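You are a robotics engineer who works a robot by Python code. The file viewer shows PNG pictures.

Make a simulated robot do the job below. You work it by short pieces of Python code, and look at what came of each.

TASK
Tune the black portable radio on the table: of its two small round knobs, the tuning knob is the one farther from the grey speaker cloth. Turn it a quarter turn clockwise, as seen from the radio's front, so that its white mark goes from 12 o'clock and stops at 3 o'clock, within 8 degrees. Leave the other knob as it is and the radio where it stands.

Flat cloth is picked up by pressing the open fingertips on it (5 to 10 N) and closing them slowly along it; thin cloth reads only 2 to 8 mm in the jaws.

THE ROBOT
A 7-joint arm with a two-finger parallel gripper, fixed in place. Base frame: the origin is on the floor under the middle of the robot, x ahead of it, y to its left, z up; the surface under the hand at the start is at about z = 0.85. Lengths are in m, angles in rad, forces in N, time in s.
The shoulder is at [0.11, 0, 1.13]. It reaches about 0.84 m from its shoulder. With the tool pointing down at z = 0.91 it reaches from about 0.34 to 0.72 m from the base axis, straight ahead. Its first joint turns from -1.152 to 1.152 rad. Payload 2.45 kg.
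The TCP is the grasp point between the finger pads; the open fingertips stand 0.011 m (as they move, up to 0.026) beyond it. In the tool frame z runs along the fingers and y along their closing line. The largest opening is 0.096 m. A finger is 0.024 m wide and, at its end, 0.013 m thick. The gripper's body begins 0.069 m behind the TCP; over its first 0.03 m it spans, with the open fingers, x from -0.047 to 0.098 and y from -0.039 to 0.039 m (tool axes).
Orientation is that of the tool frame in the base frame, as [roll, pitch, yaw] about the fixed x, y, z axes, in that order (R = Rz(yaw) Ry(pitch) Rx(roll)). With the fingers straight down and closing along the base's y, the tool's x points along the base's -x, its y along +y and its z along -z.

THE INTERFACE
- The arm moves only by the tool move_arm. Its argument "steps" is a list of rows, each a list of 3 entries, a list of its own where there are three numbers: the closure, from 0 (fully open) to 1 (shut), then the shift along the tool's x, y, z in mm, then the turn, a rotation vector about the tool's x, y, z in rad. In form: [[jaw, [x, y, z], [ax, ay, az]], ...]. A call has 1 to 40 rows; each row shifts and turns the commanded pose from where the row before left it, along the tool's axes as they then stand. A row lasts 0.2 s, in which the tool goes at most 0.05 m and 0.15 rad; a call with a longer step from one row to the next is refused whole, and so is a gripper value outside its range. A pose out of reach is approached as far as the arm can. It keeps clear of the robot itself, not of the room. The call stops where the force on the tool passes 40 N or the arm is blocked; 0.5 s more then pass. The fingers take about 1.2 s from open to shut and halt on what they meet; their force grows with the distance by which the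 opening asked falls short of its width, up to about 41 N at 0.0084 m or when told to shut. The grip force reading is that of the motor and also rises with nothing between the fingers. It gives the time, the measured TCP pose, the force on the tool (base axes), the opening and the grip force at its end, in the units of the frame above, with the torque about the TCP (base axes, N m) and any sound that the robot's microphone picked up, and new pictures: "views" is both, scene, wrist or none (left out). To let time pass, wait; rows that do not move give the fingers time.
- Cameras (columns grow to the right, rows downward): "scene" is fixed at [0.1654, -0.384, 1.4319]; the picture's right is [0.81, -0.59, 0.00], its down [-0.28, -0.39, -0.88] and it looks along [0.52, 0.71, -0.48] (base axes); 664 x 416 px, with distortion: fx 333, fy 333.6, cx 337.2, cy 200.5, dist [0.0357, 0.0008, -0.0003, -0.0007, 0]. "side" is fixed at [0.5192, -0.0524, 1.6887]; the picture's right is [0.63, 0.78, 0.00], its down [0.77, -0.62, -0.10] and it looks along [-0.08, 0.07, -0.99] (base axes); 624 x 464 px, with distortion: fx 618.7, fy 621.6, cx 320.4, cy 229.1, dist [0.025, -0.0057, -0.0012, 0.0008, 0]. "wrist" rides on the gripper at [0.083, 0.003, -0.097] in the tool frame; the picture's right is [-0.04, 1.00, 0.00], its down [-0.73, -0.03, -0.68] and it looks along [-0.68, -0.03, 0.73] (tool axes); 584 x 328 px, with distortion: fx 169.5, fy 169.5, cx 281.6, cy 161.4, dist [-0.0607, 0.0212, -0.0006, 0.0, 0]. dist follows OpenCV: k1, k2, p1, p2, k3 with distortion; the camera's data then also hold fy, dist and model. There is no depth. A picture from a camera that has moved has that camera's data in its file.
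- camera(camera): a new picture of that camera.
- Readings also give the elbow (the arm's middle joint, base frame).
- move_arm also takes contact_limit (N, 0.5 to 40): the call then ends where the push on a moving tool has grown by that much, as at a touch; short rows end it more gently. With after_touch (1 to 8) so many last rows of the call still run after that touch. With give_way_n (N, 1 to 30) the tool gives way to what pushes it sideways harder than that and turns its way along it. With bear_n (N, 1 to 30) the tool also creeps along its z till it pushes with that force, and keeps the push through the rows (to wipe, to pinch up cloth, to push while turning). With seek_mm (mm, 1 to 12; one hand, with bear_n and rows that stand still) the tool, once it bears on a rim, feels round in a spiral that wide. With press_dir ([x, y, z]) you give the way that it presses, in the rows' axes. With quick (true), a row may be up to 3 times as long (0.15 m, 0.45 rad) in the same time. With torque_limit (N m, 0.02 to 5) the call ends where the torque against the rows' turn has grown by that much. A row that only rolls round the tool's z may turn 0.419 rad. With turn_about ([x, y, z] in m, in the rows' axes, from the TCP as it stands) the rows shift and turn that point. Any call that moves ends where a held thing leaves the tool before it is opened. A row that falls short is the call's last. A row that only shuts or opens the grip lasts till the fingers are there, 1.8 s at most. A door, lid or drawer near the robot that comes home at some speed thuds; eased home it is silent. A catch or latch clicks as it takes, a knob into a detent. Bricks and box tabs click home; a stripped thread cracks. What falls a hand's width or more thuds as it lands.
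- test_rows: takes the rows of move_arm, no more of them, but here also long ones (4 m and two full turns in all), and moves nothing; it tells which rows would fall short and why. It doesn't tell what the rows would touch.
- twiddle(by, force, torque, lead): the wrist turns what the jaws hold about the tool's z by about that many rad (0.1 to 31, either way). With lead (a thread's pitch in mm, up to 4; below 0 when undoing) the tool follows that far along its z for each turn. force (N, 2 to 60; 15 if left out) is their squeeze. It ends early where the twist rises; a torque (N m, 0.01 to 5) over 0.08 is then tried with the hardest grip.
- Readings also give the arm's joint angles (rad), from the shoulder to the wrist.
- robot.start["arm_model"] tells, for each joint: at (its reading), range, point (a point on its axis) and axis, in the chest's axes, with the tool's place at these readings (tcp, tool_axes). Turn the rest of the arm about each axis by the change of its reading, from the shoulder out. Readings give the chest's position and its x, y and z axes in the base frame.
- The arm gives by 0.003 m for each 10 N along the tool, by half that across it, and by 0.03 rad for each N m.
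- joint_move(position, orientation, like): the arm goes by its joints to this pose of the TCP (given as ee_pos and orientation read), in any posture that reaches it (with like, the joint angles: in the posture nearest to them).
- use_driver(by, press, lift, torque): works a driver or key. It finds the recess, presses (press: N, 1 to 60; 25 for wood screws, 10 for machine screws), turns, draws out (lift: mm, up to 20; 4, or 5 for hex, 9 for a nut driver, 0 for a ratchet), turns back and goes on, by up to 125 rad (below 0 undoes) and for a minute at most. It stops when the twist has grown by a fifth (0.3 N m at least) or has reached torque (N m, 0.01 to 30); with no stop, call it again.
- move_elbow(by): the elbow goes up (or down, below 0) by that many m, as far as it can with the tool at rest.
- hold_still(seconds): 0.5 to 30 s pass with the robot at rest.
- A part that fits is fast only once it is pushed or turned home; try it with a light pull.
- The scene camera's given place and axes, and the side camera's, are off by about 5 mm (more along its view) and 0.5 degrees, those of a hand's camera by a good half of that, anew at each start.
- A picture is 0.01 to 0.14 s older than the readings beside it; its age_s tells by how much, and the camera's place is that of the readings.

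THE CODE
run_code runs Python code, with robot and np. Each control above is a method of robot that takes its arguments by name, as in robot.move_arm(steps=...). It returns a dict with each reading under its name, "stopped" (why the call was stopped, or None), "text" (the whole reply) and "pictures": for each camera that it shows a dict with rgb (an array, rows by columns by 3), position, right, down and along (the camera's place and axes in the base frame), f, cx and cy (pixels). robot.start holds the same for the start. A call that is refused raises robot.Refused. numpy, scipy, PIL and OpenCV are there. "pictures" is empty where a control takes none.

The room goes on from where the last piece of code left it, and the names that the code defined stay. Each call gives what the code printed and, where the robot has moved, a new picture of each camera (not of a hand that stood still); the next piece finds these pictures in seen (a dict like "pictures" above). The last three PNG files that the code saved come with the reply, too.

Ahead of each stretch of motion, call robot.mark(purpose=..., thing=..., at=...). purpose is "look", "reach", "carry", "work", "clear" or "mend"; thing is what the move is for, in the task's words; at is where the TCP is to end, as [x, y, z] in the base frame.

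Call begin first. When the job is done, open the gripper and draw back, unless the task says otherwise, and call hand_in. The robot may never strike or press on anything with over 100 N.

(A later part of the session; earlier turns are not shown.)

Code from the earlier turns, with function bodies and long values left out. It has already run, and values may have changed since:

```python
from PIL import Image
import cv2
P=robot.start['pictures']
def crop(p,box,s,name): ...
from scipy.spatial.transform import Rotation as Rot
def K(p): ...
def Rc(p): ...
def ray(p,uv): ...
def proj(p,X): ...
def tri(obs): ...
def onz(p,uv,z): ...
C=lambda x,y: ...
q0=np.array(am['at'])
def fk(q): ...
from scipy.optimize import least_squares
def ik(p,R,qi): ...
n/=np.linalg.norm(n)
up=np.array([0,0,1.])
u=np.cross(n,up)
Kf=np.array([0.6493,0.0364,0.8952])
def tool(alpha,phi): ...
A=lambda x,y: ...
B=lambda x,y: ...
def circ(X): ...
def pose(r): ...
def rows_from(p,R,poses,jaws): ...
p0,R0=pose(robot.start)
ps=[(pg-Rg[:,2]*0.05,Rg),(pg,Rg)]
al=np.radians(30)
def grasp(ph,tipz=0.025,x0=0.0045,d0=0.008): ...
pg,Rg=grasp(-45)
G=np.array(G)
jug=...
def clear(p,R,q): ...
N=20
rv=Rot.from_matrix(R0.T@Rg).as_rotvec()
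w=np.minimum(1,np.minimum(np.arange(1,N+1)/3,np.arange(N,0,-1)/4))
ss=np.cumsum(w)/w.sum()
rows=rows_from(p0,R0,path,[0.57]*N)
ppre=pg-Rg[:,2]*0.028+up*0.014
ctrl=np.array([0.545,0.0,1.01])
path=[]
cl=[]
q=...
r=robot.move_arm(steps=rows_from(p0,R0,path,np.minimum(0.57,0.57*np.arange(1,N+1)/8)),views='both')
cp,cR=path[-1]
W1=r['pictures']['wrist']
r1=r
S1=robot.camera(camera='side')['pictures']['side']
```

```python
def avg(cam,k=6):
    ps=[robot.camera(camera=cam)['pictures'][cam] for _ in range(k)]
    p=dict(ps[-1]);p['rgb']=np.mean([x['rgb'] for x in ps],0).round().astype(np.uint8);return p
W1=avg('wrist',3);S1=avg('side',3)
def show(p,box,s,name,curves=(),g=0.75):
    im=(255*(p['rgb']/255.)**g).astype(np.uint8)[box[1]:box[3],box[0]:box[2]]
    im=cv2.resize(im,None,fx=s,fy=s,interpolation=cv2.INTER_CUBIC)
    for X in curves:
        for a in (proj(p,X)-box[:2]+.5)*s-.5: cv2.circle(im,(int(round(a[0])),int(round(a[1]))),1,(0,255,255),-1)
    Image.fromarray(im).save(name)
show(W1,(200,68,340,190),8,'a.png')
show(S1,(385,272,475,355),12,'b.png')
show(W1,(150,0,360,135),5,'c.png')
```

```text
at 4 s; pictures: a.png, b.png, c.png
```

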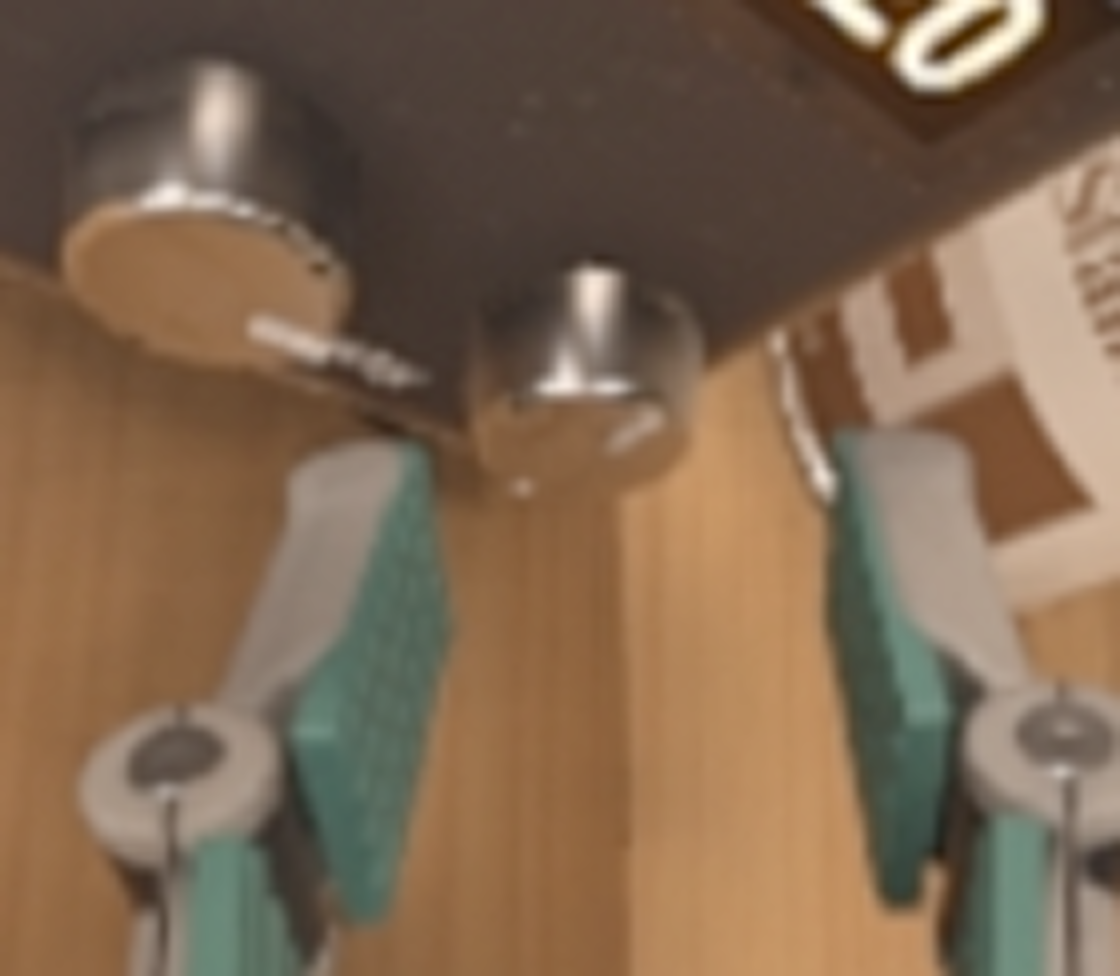

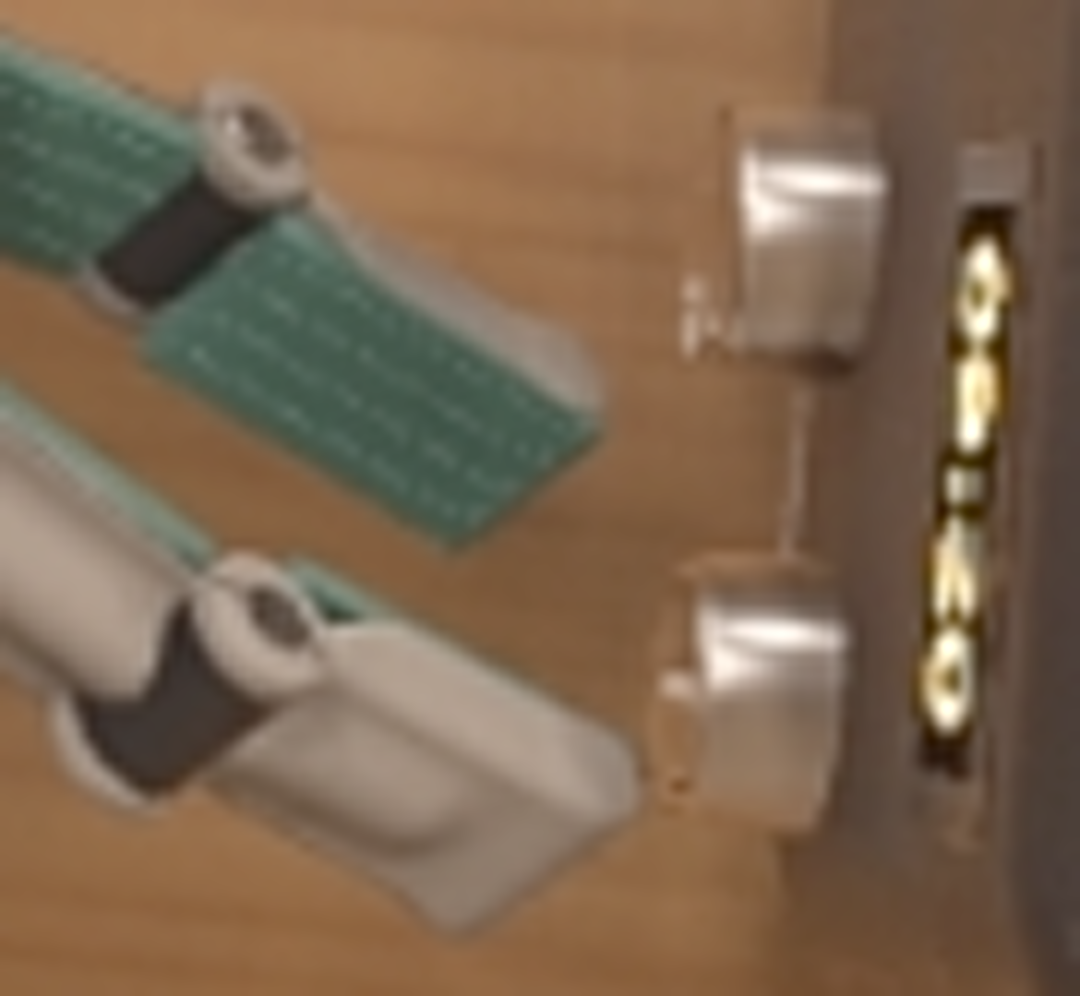

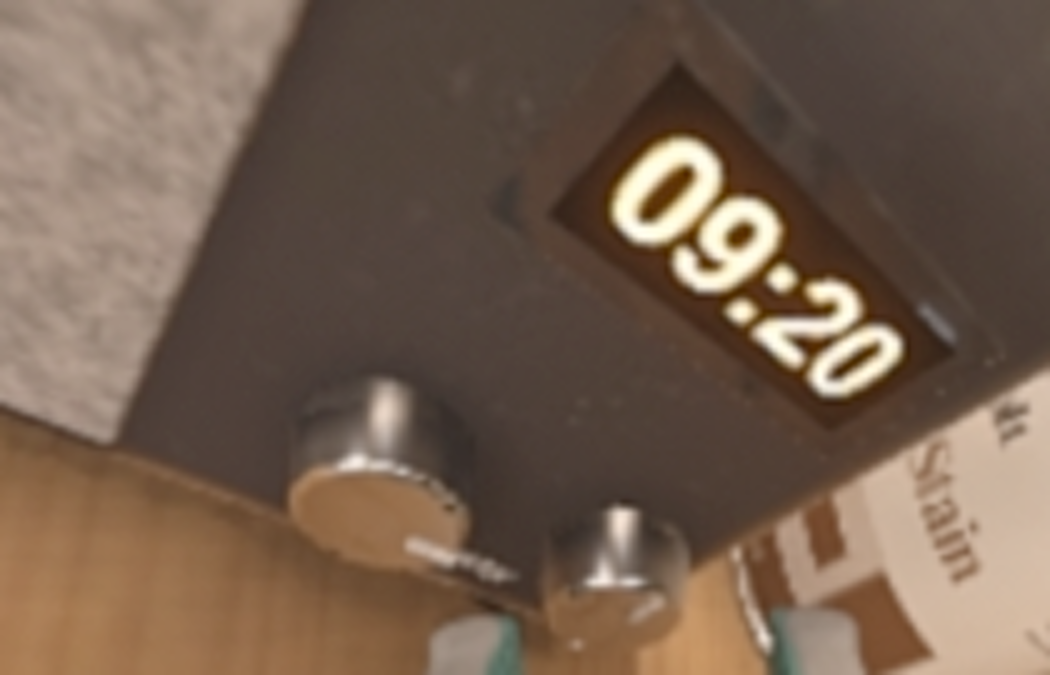

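```python
def px(box,s): return lambda x,y:np.array([box[0]+(x+.5)/s-.5,box[1]+(y+.5)/s-.5])
a0=px((295,195),8);b0=px((420,125),4);c0=px((270,90),6);wa=px((200,68),8);sb=px((385,272),12);wc=px((150,0),5);a20=px((365,255),20)
p1,R1=pose(r1)
def adj(p,d):
    o=dict(p);R=Rc(p);o['position']=np.array(p['position'])+R.T@d[:3];R=Rot.from_rotvec(d[3:]).as_matrix()@R
    o['right'],o['down'],o['along']=R;return o
init=dict(kx=.6493,ky=.0364,kz=.8952,yaw=.7755,sp=.048,rad=.0135,dep=.015,cu0=-.217,cu1=-.083,cz0=-.028,cz1=.085,cd=.015,du0=-.043,du1=-.006,dz=.061,dd=.014,fx=.011,ft=.024,fb=-.022,fy=.0204,m0=.005,m1=.0125,md=-.001)
names=list(init)
def model(x):
    m=dict(zip(names,x[18:]));nn=np.array([np.cos(m['yaw']),np.sin(m['yaw']),0]);uu=np.cross(nn,up);k=np.array([m['kx'],m['ky'],m['kz']])
    return m,(lambda a,d,z:k+uu*a+nn*d+up*z),nn,uu,k
th=np.linspace(0,2*np.pi,361)
def ring(c,uu,r,th=th): return c+r*(np.outer(np.sin(th),uu)+np.outer(np.cos(th),up))
def dcurve(C,q):
    a=C[:-1];b=C[1:]-a;t=np.clip(((q-a)*b).sum(1)/(b*b).sum(1),0,1);e=q-a-b*t[:,None];i=np.argmin((e*e).sum(1))
    return (b[i,0]*e[i,1]-b[i,1]*e[i,0])/np.linalg.norm(b[i])
def res(x,extra=None):
    m,L,nn,uu,k=model(x);g=type('o',(),m)
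    sc=adj(P['scene'],x[:6]);sd=adj(P['side'],x[6:12]);w0=adj(P['wrist'],x[12:18]);w1=adj(W1,x[12:18])
    T=lambda *v:p1+R1@np.array(v)
    O=[(L(0,0,0),[(sc,a20(643,342)),(sd,sb(680,692))]),(L(-g.sp,0,0),[(sc,a20(246,298)),(sd,sb(722,235)),(w0,c0(207,422))]),
     (L(g.cu0,g.cd,g.cz1),[(sc,a0(120,289)),(sd,b0(260,97)),(w0,c0(873,294))]),(L(g.cu1,g.cd,g.cz1),[(sc,a0(561,328)),(sd,b0(220,550)),(w0,c0(366,587))]),
     (L(g.cu1,g.cd,g.cz0),[(sc,a0(545,624)),(sd,b0(134,568)),(w0,c0(301,337)),(w1,wc(112,443))]),(L(g.cu0,g.cd,g.cz0),[(sc,a0(131,575)),(sd,b0(170,172)),(w0,c0(655,75))]),
     (L(g.du0,g.dd,g.dz),[(sc,a0(686,408)),(sd,sb(982,290)),(w1,wc(668,193))]),(L(g.du1,g.dd,g.dz),[(sc,a0(816,418)),(sd,sb(948,680)),(w1,wc(860,360))]),
     (T(g.fx,-g.fy,g.ft),[(w1,wa(426,446)),(sd,sb(603,432))]),(T(-g.fx,-g.fy,g.ft),[(w1,wa(453,625)),(sd,sb(457,555))]),
     (T(g.fx,g.fy,g.ft),[(w1,wa(838,434))]),(T(-g.fx,g.fy,g.ft),[(w1,wa(826,610))]),
     (T(g.fx,-g.fy,g.fb),[(w1,wa(332,733)),(sd,sb(290,230))]),(T(-g.fx,-g.fy,g.fb),[(w1,wa(384,924)),(sd,sb(146,358))]),
     (T(g.fx,g.fy,g.fb),[(w1,wa(907,717)),(sd,sb(298,558))]),(T(-g.fx,g.fy,g.fb),[(w1,wa(884,908))]),
     (L(0,g.md,g.m0),[(w1,wa(612,447))]),(L(0,g.md,g.m1),[(w1,wa(660,417))]),(L(-g.sp+g.m0,g.md,0),[(w1,wa(252,325)),(sd,sb(696,282))]),(L(-g.sp+g.m1,g.md,0),[(w1,wa(328,352)),(sd,sb(689,355))])]
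    out=[(proj(c,X)[0]-q)/0.5 for X,ob in O for c,q in ob]
    C1=proj(w1,ring(L(-g.sp,0.0007,0),uu,g.rad));C2=proj(w1,ring(L(0,0.0007,0),uu,g.rad));C3=proj(w1,ring(L(-g.sp,g.dep,0),uu,g.rad));C4=proj(w1,ring(L(0,g.dep,0),uu,g.rad))
    out.append([dcurve(C1,wa(*q))/.5 for q in[(60,260),(165,192),(250,207),(352,295),(220,366),(120,332)]]+[dcurve(C2,wa(*q))/.5 for q in[(470,435),(580,383),(690,435),(640,485),(522,489)]]+[dcurve(C3,wa(218,60))/.5,dcurve(C4,wa(597,265))/.5,dcurve(C4,wa(703,345))/.5])
    pr=np.r_[[.004,.004,.007],[.007]*3];out+=[x[:6]/pr,x[6:12]/pr,x[12:18]/(pr*.55),[(g.fy-.0204)/.0005]]
    if extra: out.append(extra(x))
    return np.concatenate(out)
x0=np.r_[np.zeros(18),list(init.values())]
sol=least_squares(res,x0,x_scale=0.001,diff_step=None,loss='soft_l1');X=sol.x
sig=np.sqrt(np.diag(np.linalg.inv(sol.jac.T@sol.jac)))
print(X[:18].reshape(3,6));print({k:(round(v,4),round(s,4)) for k,v,s in zip(names,X[18:].tolist(),sig[18:].tolist())});print(np.round(sol.fun,1))
m,L,nn,uu,k=model(X);print('knob in tool',R1.T@(k-p1))
t2=np.linspace(0,6.28,50)
show(adj(W1,X[12:18]),(200,68,340,190),8,'a.png',[ring(L(a,d,0),uu,m['rad'],t2) for a in(0,-m['sp']) for d in(0,m['dep'])])
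show(adj(S1,X[6:12]),(385,272,475,355),12,'b.png',[ring(L(a,d,0),uu,m['rad'],t2) for a in(0,-m['sp']) for d in(0,m['dep'])])
```

```text
[[-0.0013 -0.0015  0.006  -0.0049  0.003   0.0038]
 [-0.0057 -0.0014 -0.001  -0.001  -0.0038  0.002 ]
 [ 0.0026  0.001  -0.0014  0.0011  0.0029  0.0001]]
{'kx': (0.6443, 0.0011), 'ky': (0.0378, 0.0005), 'kz': (0.9053, 0.0009), 'yaw': (0.7825, 0.0049), 'sp': (0.0473, 0.0005), 'rad': (0.0135, 0.0002), 'dep': (0.0157, 0.0005), 'cu0': (-0.2126, 0.0013), 'cu1': (-0.0811, 0.0008), 'cz0': (-0.0264, 0.0013), 'cz1': (0.0831, 0.0012), 'cd': (0.0141, 0.0008), 'du0': (-0.043, 0.0007), 'du1': (-0.0058, 0.0006), 'dz': (0.0606, 0.0008), 'dd': (0.0134, 0.0006), 'fx': (0.0114, 0.0002), 'ft': (0.0228, 0.0009), 'fb': (-0.0207, 0.0008), 'fy': (0.0219, 0.0004), 'm0': (0.0047, 0.0004), 'm1': (0.0129, 0.0004), 'md': (-0.0016, 0.0003)}
[ 0.1 -0.4 -0.2 -0.2 -0.2 -0.4 -0.5  0.2  0.3 -0.1 -0.1 -0.2 -0.5 -0.8
  0.   0.2 -0.3  0.4 -0.2  0.2 -0.4  0.   0.1 -0.3  0.7  0.  -0.4  0.4
 -0.4 -0.1  0.3  0.6  0.4  0.5 -0.1 -0.1  0.1 -0.2 -0.2  0.4  0.2 -0.7
 -0.2  0.5 -0.1  0.1 -0.5  0.5 -2.6  0.2  0.7 -0.  -1.4 -0.2  0.8 -1.2
  1.9 -0.7  2.3  0.5  2.4  0.1 -1.   1.4  2.1 -0.6 -0.7  0.3 -0.9 -0.1
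 -0.4 -0.9 -0.6  0.3 -0.2 -0.3 -0.1  0.2  0.2  0.2  0.6 -0.4 -0.4  0.9
  0.6  0.4 -0.1 -0.2  0.4 -0.1 -0.5  0.4 -0.1  0.3  2.   1.1 -0.3  0.1
 -0.4 -2.8 -0.3 -0.4  0.9 -0.7  0.4  0.5 -1.4 -0.4 -0.1 -0.1 -0.5  0.3
  1.2  0.5 -0.4  0.3  0.7  0.   2.9]
knob in tool [-0.0011 -0.0063  0.0425]
at 4 s; pictures: a.png, b.png
```

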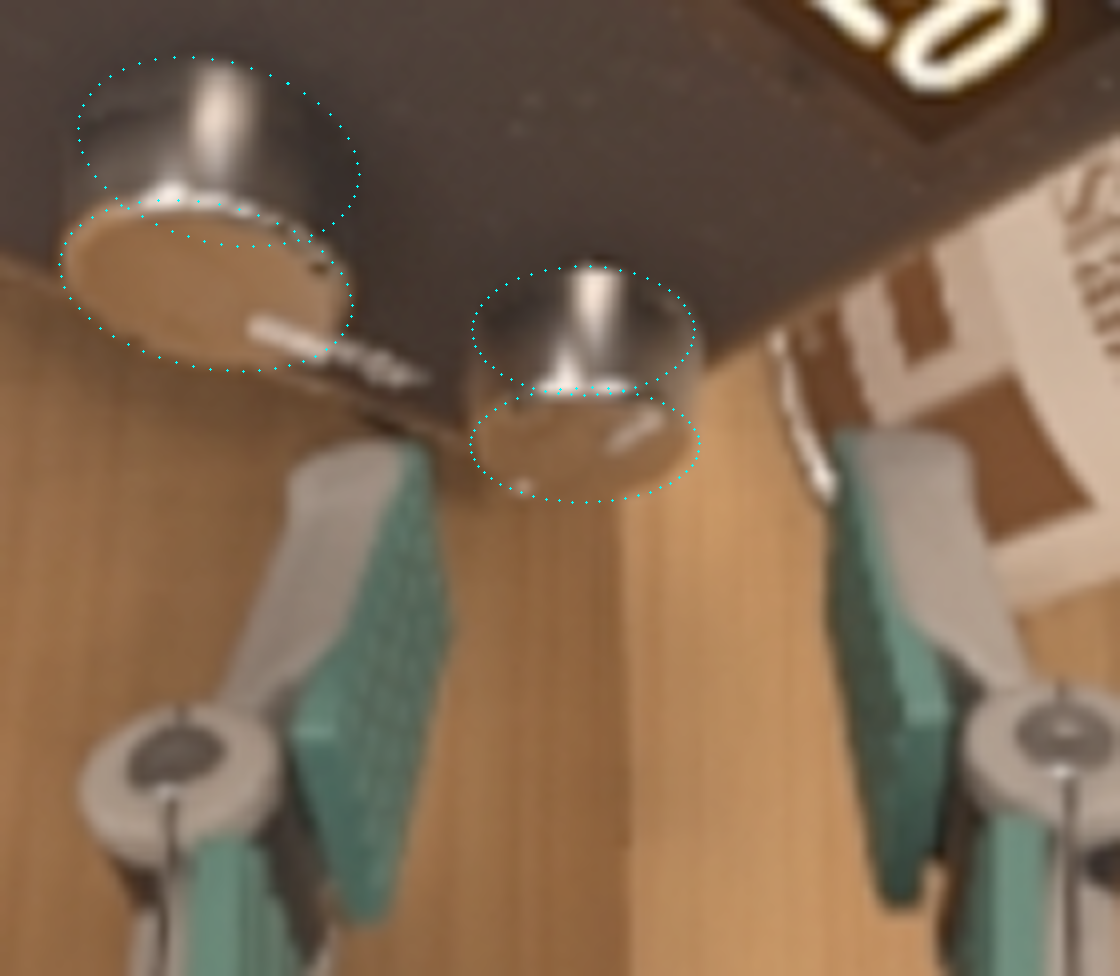

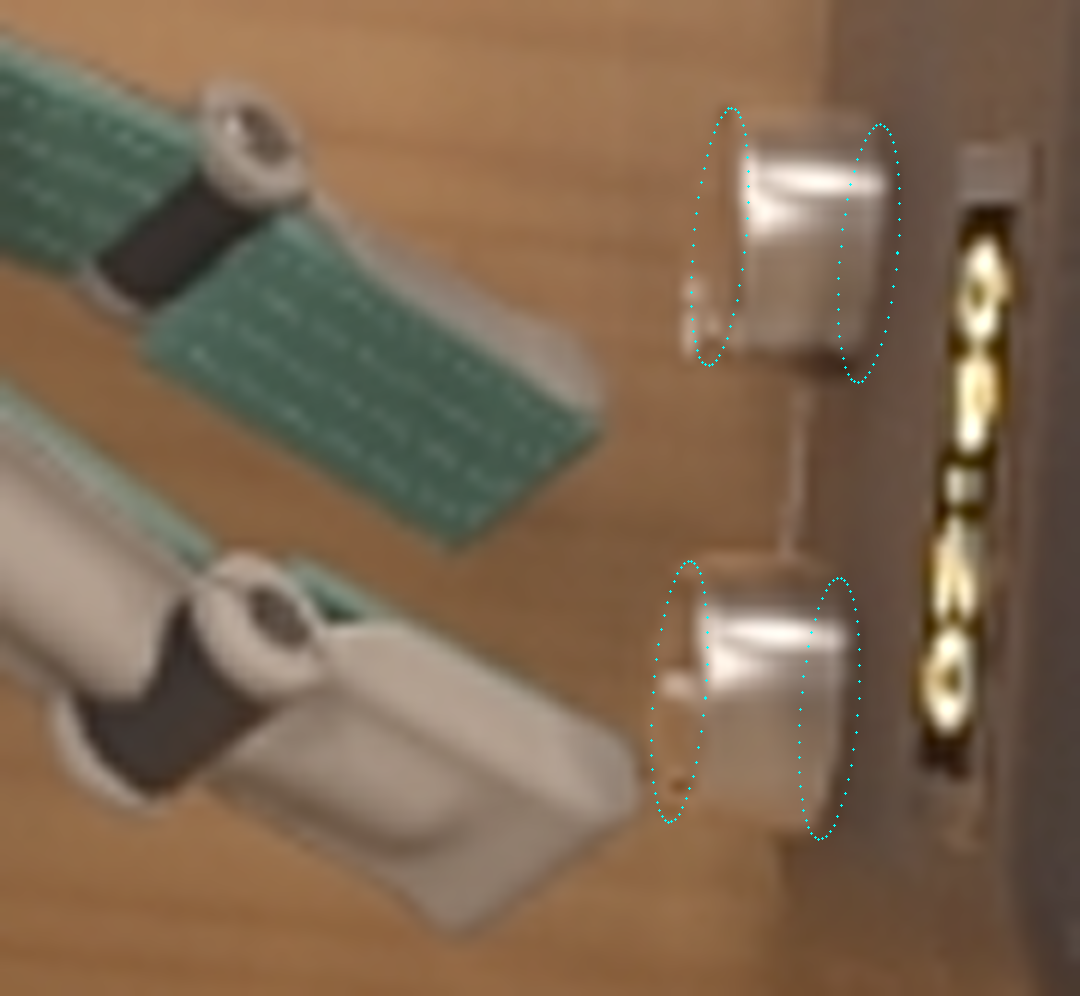

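```python
C1=avg('scene',3)
def pads(p,R,fy,dz=0): return np.array([p+R@np.array([sx*m['fx'],sy*fy,z+dz]) for sx in(-1,1) for sy in(-1,1) for z in np.linspace(m['fb'],m['ft'],12)])
show(adj(C1,X[:6]),(365,240,425,300),16,'a.png',[pads(p1,R1,m['fy']),ring(k,uu,m['rad'],t2)])
show(adj(P['scene'],X[:6]),(300,200,375,280),12,'b.png',[pads(p0,R0,.049,-.012)])
show(adj(P['wrist'],X[12:18]),(145,120,415,250),4,'c.png',[pads(p0,R0,.049,-.012)])
```

```text
at 4 s; pictures: a.png, b.png, c.png
```

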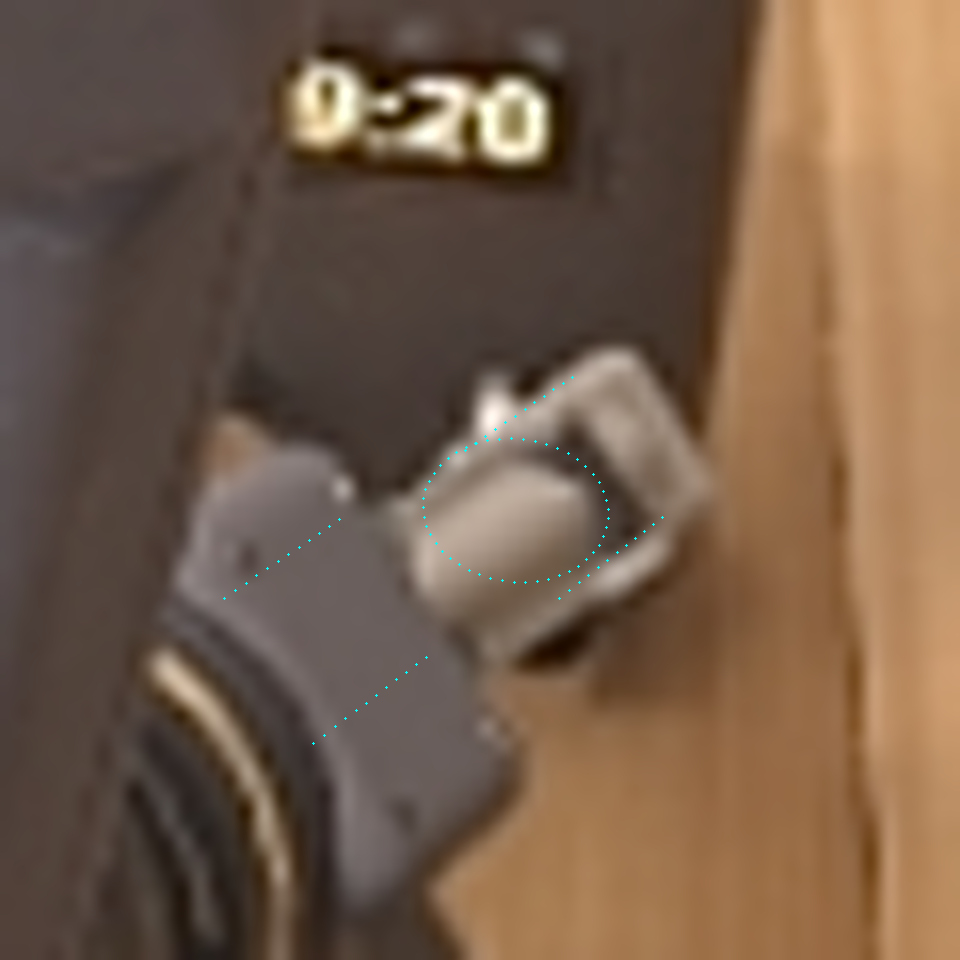

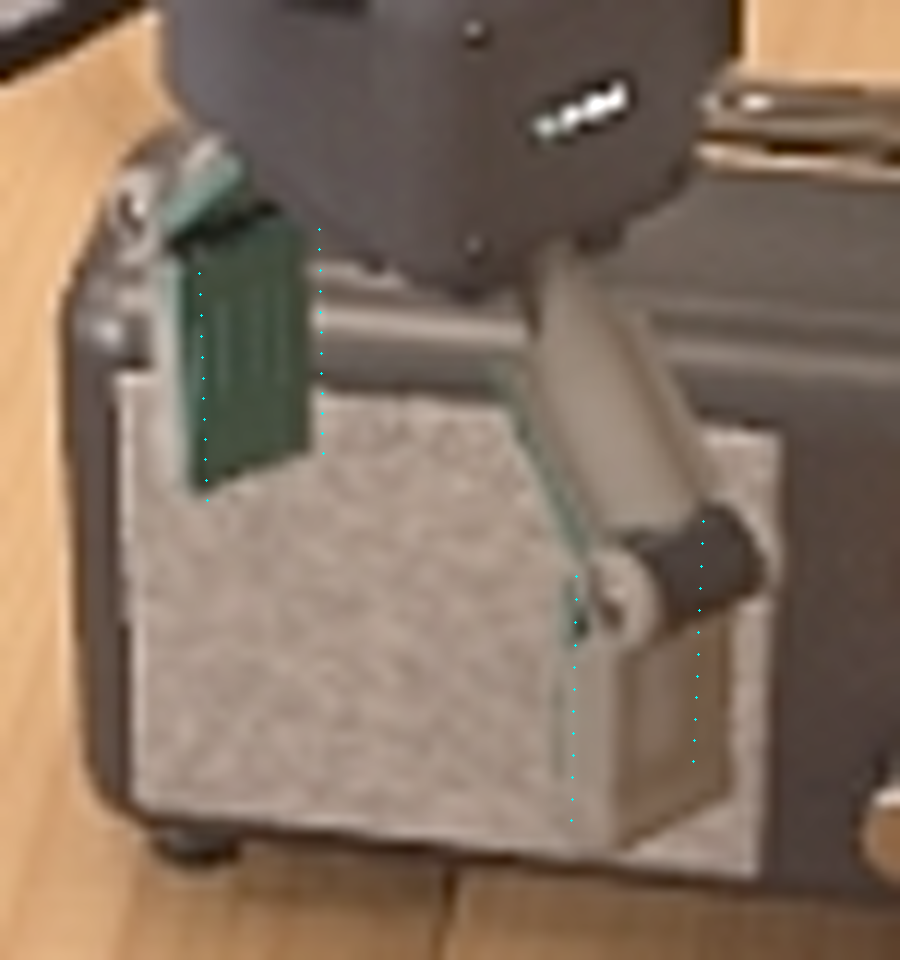

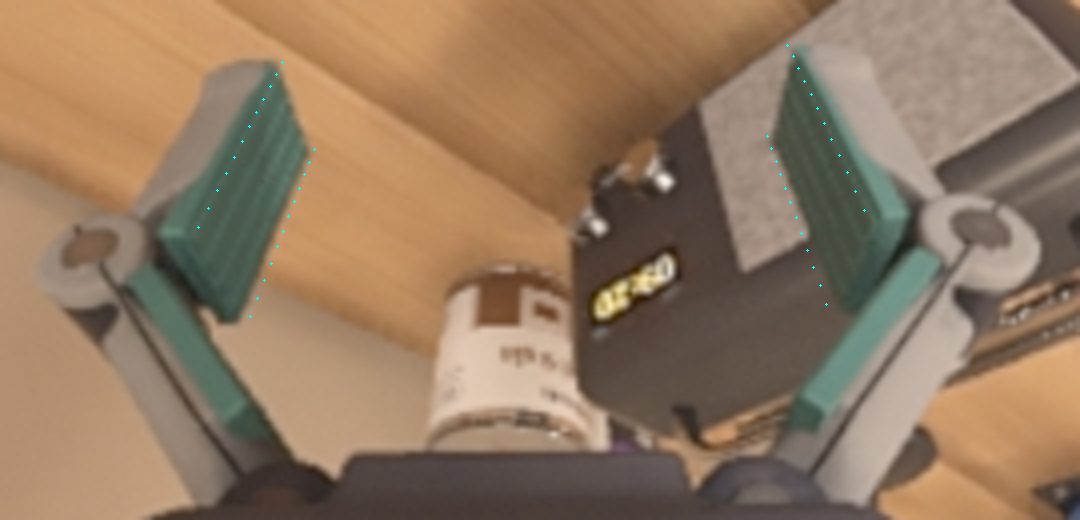

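```python
sb0=px((300,200),12);wc0=px((145,120),4)
init=dict(m);init.update(fyb=.021,gt=.011,gy=.048,gyb=.05,rad2=.013,cone=.0005,fxb=.0114);names=list(init)
def res(x,extra=None):
    m,L,nn,uu,k=model(x);g=type('o',(),m)
    sc=adj(P['scene'],x[:6]);sd=adj(P['side'],x[6:12]);w0=adj(P['wrist'],x[12:18]);w1=adj(W1,x[12:18])
    T=lambda *v:p1+R1@np.array(v);U=lambda *v:p0+R0@np.array(v);gb=g.gt-g.ft+g.fb
    O=[(L(0,0,0),[(sc,a20(643,342)),(sd,sb(680,692))]),(L(-g.sp,0,0),[(sc,a20(246,298)),(sd,sb(722,235)),(w0,c0(207,422))]),
     (L(g.cu0,g.cd,g.cz1),[(sc,a0(120,289)),(sd,b0(260,97)),(w0,c0(873,294))]),(L(g.cu1,g.cd,g.cz1),[(sc,a0(561,328)),(sd,b0(220,550)),(w0,c0(366,587))]),
     (L(g.cu1,g.cd,g.cz0),[(sc,a0(545,624)),(sd,b0(134,568)),(w0,c0(301,337)),(w1,wc(112,443))]),(L(g.cu0,g.cd,g.cz0),[(sc,a0(131,575)),(sd,b0(170,172)),(w0,c0(655,75))]),
     (L(g.du0,g.dd,g.dz),[(sc,a0(686,408)),(sd,sb(982,290)),(w1,wc(668,193))]),(L(g.du1,g.dd,g.dz),[(sc,a0(816,418)),(sd,sb(948,680)),(w1,wc(860,360))]),
     (T(g.fx,-g.fy,g.ft),[(w1,wa(426,446)),(sd,sb(603,432))]),(T(-g.fx,-g.fy,g.ft),[(w1,wa(453,625)),(sd,sb(457,555))]),
     (T(g.fx,g.fy,g.ft),[(w1,wa(838,434))]),(T(-g.fx,g.fy,g.ft),[(w1,wa(826,610))]),
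     (T(g.fxb,-g.fyb,g.fb),[(w1,wa(332,733)),(sd,sb(290,230))]),(T(-g.fxb,-g.fyb,g.fb),[(w1,wa(384,924)),(sd,sb(146,358))]),
     (T(g.fxb,g.fyb,g.fb),[(w1,wa(907,717)),(sd,sb(298,558))]),(T(-g.fxb,g.fyb,g.fb),[(w1,wa(884,908))]),
     (U(g.fx,-g.gy,g.gt),[(w0,wc0(276,64))]),(U(-g.fx,-g.gy,g.gt),[(w0,wc0(309,150))]),(U(g.fxb,-g.gyb,gb),[(w0,wc0(184,236))]),(U(-g.fxb,-g.gyb,gb),[(w0,wc0(236,322))]),
     (U(g.fx,g.gy,g.gt),[(w0,wc0(793,48)),(sc,sb0(197,495))]),(U(-g.fx,g.gy,g.gt),[(w0,wc0(773,138)),(sc,sb0(312,450))]),(U(g.fxb,g.gyb,gb),[(w0,wc0(884,217)),(sc,sb0(184,262))]),(U(-g.fxb,g.gyb,gb),[(w0,wc0(843,311))]),
     (L(0,g.md,g.m0),[(w1,wa(612,447))]),(L(0,g.md,g.m1),[(w1,wa(660,417))]),(L(-g.sp+g.m0,g.md,0),[(w1,wa(252,325)),(sd,sb(696,282))]),(L(-g.sp+g.m1,g.md,0),[(w1,wa(328,352)),(sd,sb(689,355))])]
    out=[(proj(c,X)[0]-q)/0.5 for X,ob in O for c,q in ob]
    C1=proj(w1,ring(L(-g.sp,0.0007,0),uu,g.rad2));C2=proj(w1,ring(L(0,0.0007,0),uu,g.rad));C3=proj(w1,ring(L(-g.sp,g.dep,0),uu,g.rad2+g.cone));C4=proj(w1,ring(L(0,g.dep,0),uu,g.rad+g.cone));C5=proj(sd,ring(L(0,g.dep,0),uu,g.rad+g.cone))
    out.append([dcurve(C1,wa(*q))/.5 for q in[(60,260),(165,192),(250,207),(352,295),(220,366),(120,332)]]+[dcurve(C2,wa(*q))/.5 for q in[(470,435),(580,383),(690,435),(640,485),(522,489)]]+[dcurve(C3,wa(218,60))/.5,dcurve(C4,wa(597,265))/.5,dcurve(C4,wa(703,345))/.5,dcurve(C5,sb(847,640))/.5])
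    pr=np.r_[[.004,.004,.007],[.007]*3];out+=[x[:6]/pr,x[6:12]/pr,x[12:18]/(pr*.55),[(g.fy-.0204)/.001,(g.gy-.0481)/.001,(g.gt-.011)/.001]]
    if extra: out.append(extra(x))
    return np.concatenate(out)
sol=least_squares(res,np.r_[X[:18],list(init.values())],x_scale=0.001,loss='soft_l1');X=sol.x
sig=np.sqrt(np.diag(np.linalg.inv(sol.jac.T@sol.jac)))
print(X[:18].reshape(3,6));print({k:(round(v,4),round(s,4)) for k,v,s in zip(names,X[18:].tolist(),sig[18:].tolist())});print(np.round(sol.fun,1))
m,L,nn,uu,k=model(X);print('knob in tool',R1.T@(k-p1))
```

```text
[[ 0.0002 -0.0018  0.0084 -0.0038  0.0038  0.0033]
 [-0.0052 -0.0012 -0.0004 -0.0005 -0.0043  0.001 ]
 [ 0.0025  0.0002 -0.0005  0.0041  0.0025  0.0002]]
{'kx': (0.645, 0.001), 'ky': (0.0381, 0.0004), 'kz': (0.9046, 0.0008), 'yaw': (0.7821, 0.0046), 'sp': (0.0471, 0.0005), 'rad': (0.0132, 0.0003), 'dep': (0.0143, 0.0005), 'cu0': (-0.2125, 0.0012), 'cu1': (-0.0809, 0.0007), 'cz0': (-0.0267, 0.0013), 'cz1': (0.0827, 0.0012), 'cd': (0.0142, 0.0008), 'du0': (-0.0428, 0.0007), 'du1': (-0.0056, 0.0006), 'dz': (0.0607, 0.0008), 'dd': (0.0134, 0.0006), 'fx': (0.0113, 0.0002), 'ft': (0.0235, 0.0007), 'fb': (-0.02, 0.0007), 'fy': (0.0209, 0.0003), 'm0': (0.0048, 0.0004), 'm1': (0.0129, 0.0004), 'md': (-0.0017, 0.0003), 'fyb': (0.0223, 0.0003), 'gt': (0.0103, 0.0007), 'gy': (0.0497, 0.0005), 'gyb': (0.0511, 0.0005), 'rad2': (0.0135, 0.0002), 'cone': (0.0017, 0.0006), 'fxb': (0.0114, 0.0002)}
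[ 0.  -0.4 -0.2 -0.5 -0.2 -0.3 -0.5  0.2  0.3 -0.1 -0.4 -0.1 -0.6 -0.7
 -0.1  0.7 -0.3  0.5 -0.1  0.4 -0.3 -0.   0.2 -0.2  0.7  0.1 -0.3  0.4
 -0.5 -0.   0.2  0.7  0.3  0.5  0.2  0.   0.1 -0.3 -0.2  0.4  0.2 -0.7
 -0.2  0.4 -0.   0.  -0.4  0.5 -0.3 -0.1  0.6  0.7  0.7 -0.8  1.  -0.6
 -0.2 -0.7  0.3  0.1  0.9  0.3 -1.1  0.5  0.7 -0.6 -0.7 -0.7  1.   0.1
 -0.4 -0.7  1.   0.3  0.2  0.8 -0.1  1.1 -1.6 -0.8 -0.2  0.3  0.2  0.
  0.2 -0.1 -0.5  0.2  0.2 -0.4 -0.6 -0.3  0.2  0.2 -0.5 -0.7 -0.5 -0.4
 -0.4  0.   0.2  0.4  0.5 -0.3 -0.3  1.   0.5  0.5  0.  -0.3  0.2 -0.2
 -0.6  0.4 -0.4  0.1  1.   0.4 -0.8  0.4 -0.9  0.1  0.3  0.1 -0.4  1.2
 -0.5  0.5  0.5 -1.3 -0.3 -0.1 -0.1 -0.6  0.1  1.1  0.1 -0.1  1.1  0.7
  0.1  0.5  1.6 -0.7]
knob in tool [-0.0014 -0.0065  0.0435]
at 4 s; pictures: none, as the robot has not moved
```

```python
Kf=k.copy();n=nn.copy();u=uu.copy()
pg,Rg=grasp(-45)
off=p1-cp
tgt=pg-off*0.7
c=tgt-n*0.016
print(cp,c,tgt)
rv2=Rot.from_matrix(cR.T@Rg).as_rotvec()
path=[((1-s)**2*cp+2*s*(1-s)*c+s*s*tgt,cR@Rot.from_rotvec(rv2*s).as_matrix()) for s in np.linspace(0,1,8)[1:]]
robot.mark(purpose='reach',thing='tuning knob',at=pg.tolist())
r=robot.move_arm(steps=rows_from(cp,cR,path,[0.57]*7),contact_limit=5,views='wrist')
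print(r['text'],r['stopped'],pg,Rot.from_matrix(Rg).as_euler('xyz'))
cp,cR=path[-1];p2,R2=pose(r)
W2=avg('wrist',3);S2=avg('side',3)
cur=[pads(p2,R2,m['fy']),ring(k,uu,m['rad'],t2),ring(L(-m['sp'],0,0),uu,m['rad2'],t2)]
show(adj(W2,X[12:18]),(200,68,340,190),8,'a.png',cur)
show(adj(S2,X[6:12]),(395,272,485,355),12,'b.png',cur)
print(R2.T@(k-p2))
```

```text
[0.6094 0.0197 0.9252] [0.6175 0.0193 0.9105] [0.6288 0.0305 0.9105]
clock: 6.3
ee_pos: [0.6294, 0.0306, 0.9097]
orientation: [2.034, -0.656, 1.669]
ft_force: [0.1, 0.3, 0.2]
moment: [0.05, 0.04, -0.03]
width: 0.0408
gripper_force: 0.0
joint angles: [0.443, 1.042, 0.339, 2.068, 2.576, 0.995, -1.089]
elbow: [0.375, -0.1144, 1.2706]
joints allow a turn about the tool's z of: [5.061, -2.967]
chest position: [0.11, 0.0001, 1.1302]
chest axes: [[1.0, 0.0, 0.0], [0.0, 1.0, 0.0], [0.0, 0.0, 1.0]] None [0.6295 0.0312 0.9107] [ 2.0344 -0.6591  1.6682]
[0.0016 0.0005 0.018 ]
at 6 s; pictures: scene, wrist, side, a.png, b.png
```

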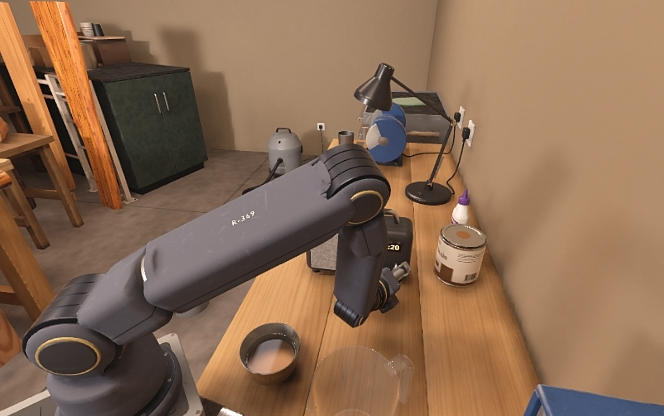

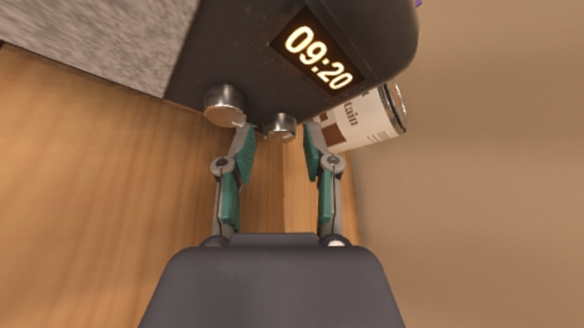

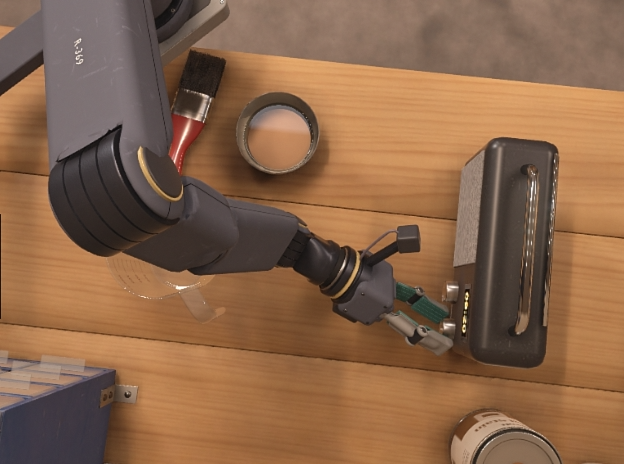

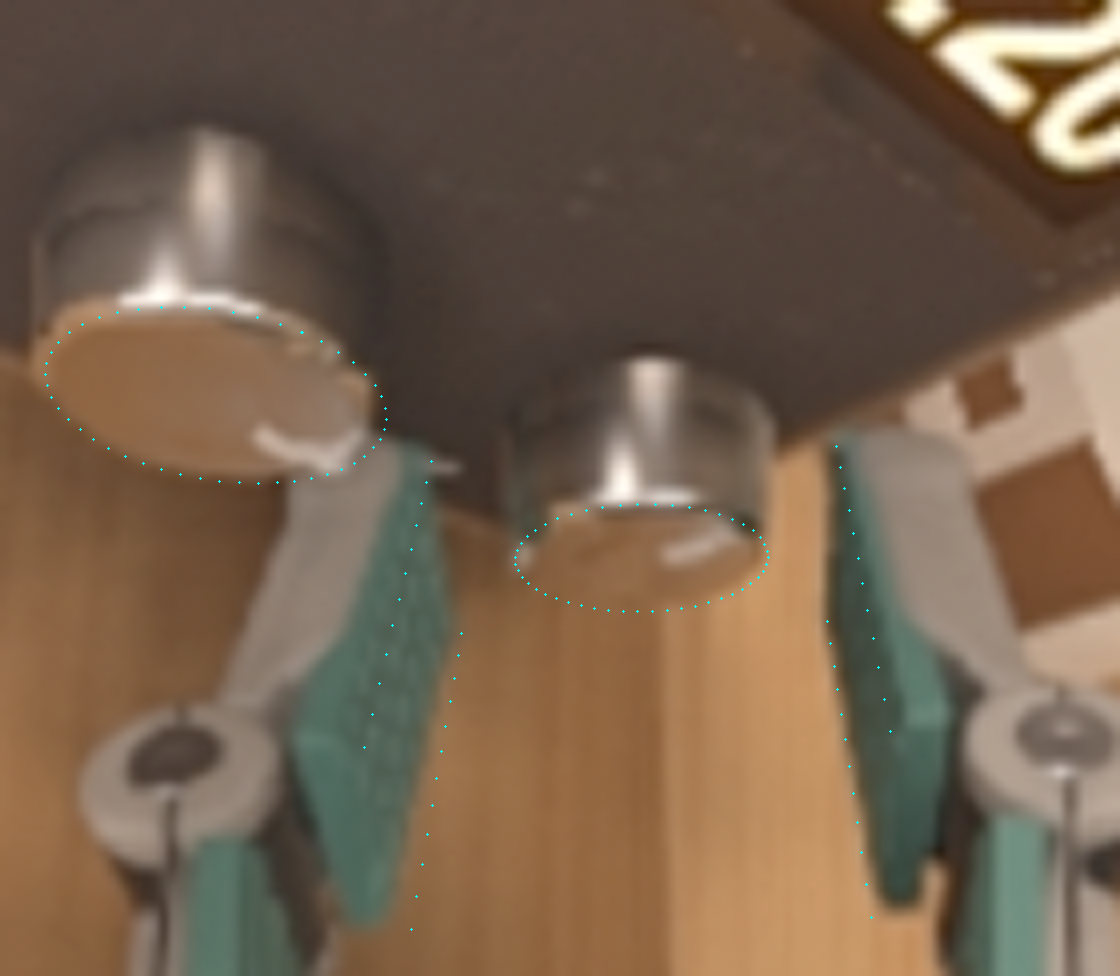

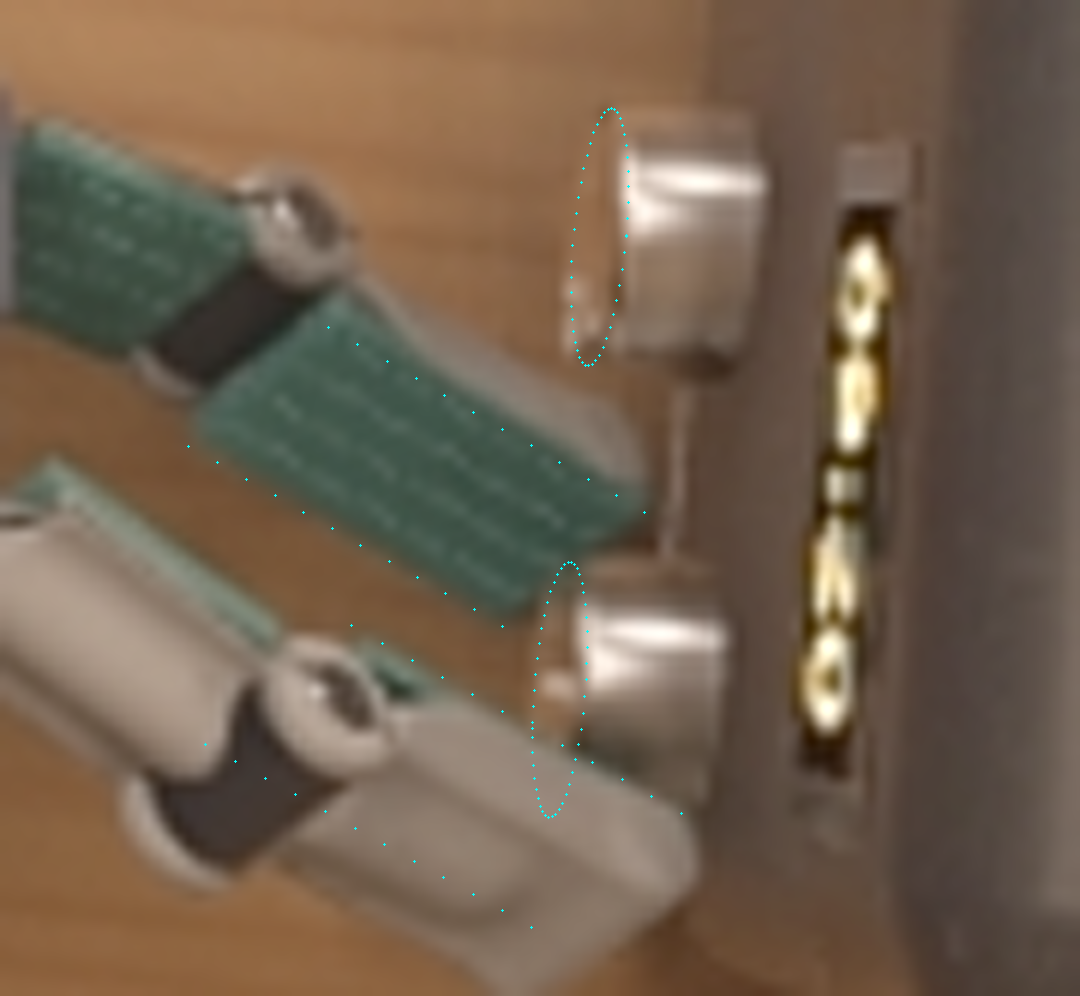

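```python
robot.mark(purpose='reach',thing='tuning knob',at=pg.tolist())
J=0.765
r=robot.move_arm(steps=[[J,[0,0,0],[0,0,0]]]*2,views='wrist')
print(r['text']);p3,R3=pose(r)
W3=r['pictures']['wrist']
show(adj(W3,X[12:18]),(200,68,340,190),8,'a.png',cur[1:])
print(R3.T@(k-p3))
```

```text
clock: 7.8
ee_pos: [0.6298, 0.0303, 0.9102]
orientation: [2.032, -0.659, 1.671]
ft_force: [0.4, -0.3, 0.1]
mean force: [0.63, -0.53, 0.45]
moment: [-0.02, 0.0, -0.04]
width: 0.027
gripper_force: 20.0
joint angles: [0.443, 1.042, 0.339, 2.068, 2.576, 0.997, -1.089]
elbow: [0.375, -0.1144, 1.2706]
joints allow a turn about the tool's z of: [5.061, -2.967]
chest position: [0.11, 0.0001, 1.1302]
chest axes: [[1.0, 0.0, 0.0], [0.0, 1.0, 0.0], [0.0, 0.0, 1.0]]
[ 0.0015 -0.0003  0.0179]
at 8 s; pictures: scene, wrist, side, a.png
```

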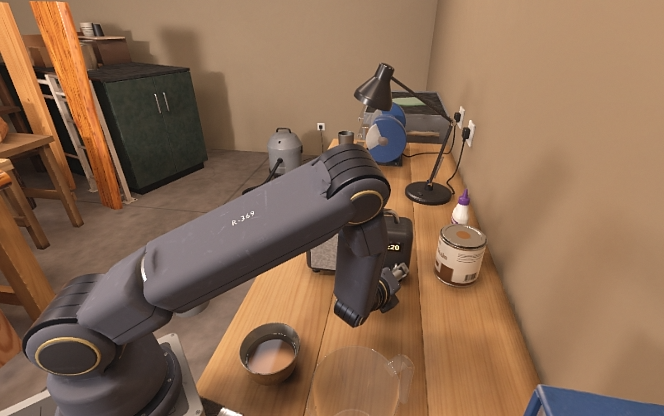

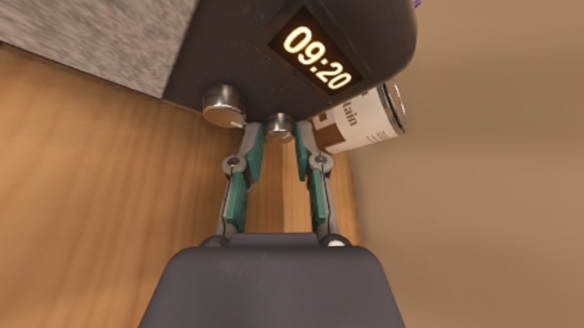

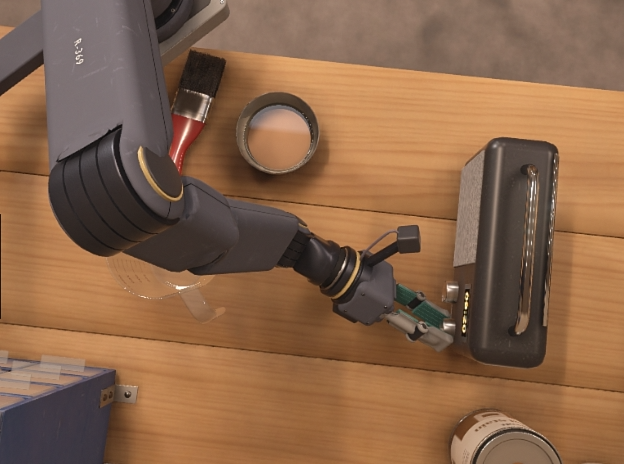

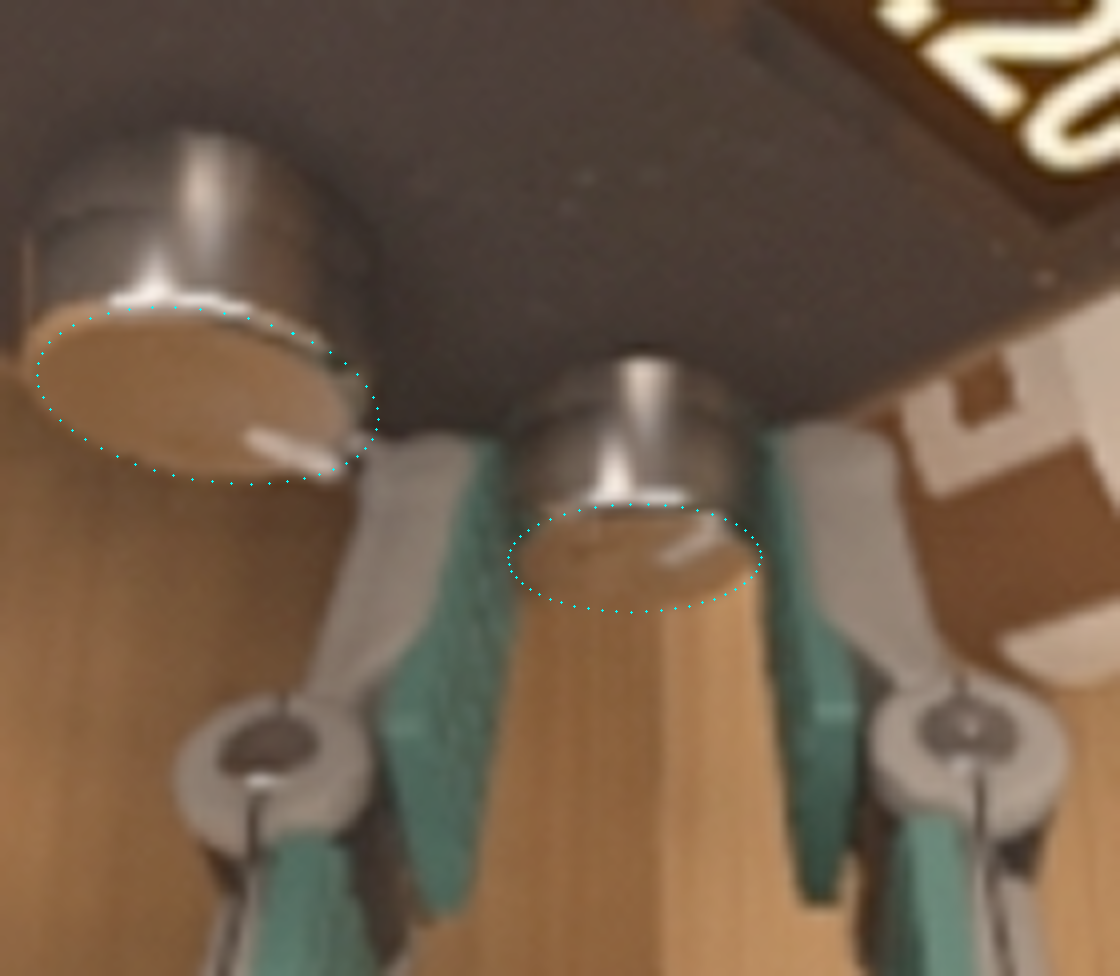

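```python
piv=np.array([0.0015,0,0.018]);axl=cR.T@n
M=18;w=np.minimum(1,np.minimum(np.arange(1,M+1)/3,np.arange(M,0,-1)/3));an=np.cumsum(w)/w.sum()*np.pi/2
pv=cp+cR@piv
path=[]
for a in an:
    R=cR@Rot.from_rotvec(axl*a).as_matrix();path.append((pv-R@piv,R))
rows=rows_from(cp,cR,path,[J]*M)
t=robot.test_rows(steps=rows)['text'];print(t);assert 'every row is in reach' in t
robot.mark(purpose='work',thing='tuning knob',at=path[-1][0].tolist())
r=robot.move_arm(steps=rows,torque_limit=0.5,views='wrist')
print(r['text'],r['stopped']);p4,R4=pose(r)
if not r['stopped']: cp,cR=path[-1]
print(np.degrees(Rot.from_matrix(R4@R3.T).as_rotvec()@n),R4.T@(k-p4))
W4=avg('wrist',3);S4=avg('side',3);C4=avg('scene',3)
mk=lambda a,c=0:np.array([L(c+q*np.sin(np.radians(a)),m['md'],q*np.cos(np.radians(a))) for q in np.linspace(m['m0'],m['m1'],5)])
show(adj(W4,X[12:18]),(230,85,330,175),11,'a.png',cur[1:]+[mk(90)])
show(adj(S4,X[6:12]),(395,272,485,355),12,'b.png',cur[1:]+[mk(90)])
show(adj(C4,X[:6]),(365,240,425,300),16,'c.png')
```

```text
every row is in reach
clock: 11.6
ee_pos: [0.637, 0.0223, 0.9105]
orientation: [-2.032, -0.659, -0.099]
ft_force: [-3.4, -1.3, -0.6]
moment: [0.04, -0.04, 0.17]
width: 0.027
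gripper_force: 19.5
joint angles: [0.639, 1.223, 0.438, 1.464, 1.063, 0.956, 1.513]
elbow: [0.3703, -0.1782, 1.2159]
joints allow a turn about the tool's z of: [1.571, -5.76]
chest position: [0.1099, 0.0001, 1.1302]
chest axes: [[1.0, 0.0, 0.0], [0.0, 1.0, 0.0], [0.0, 0.0, 1.0]]
heard: click None
90.14446596392027 [0.0015 0.0004 0.0186]
at 12 s; pictures: scene, wrist, side, a.png, b.png, c.png
```

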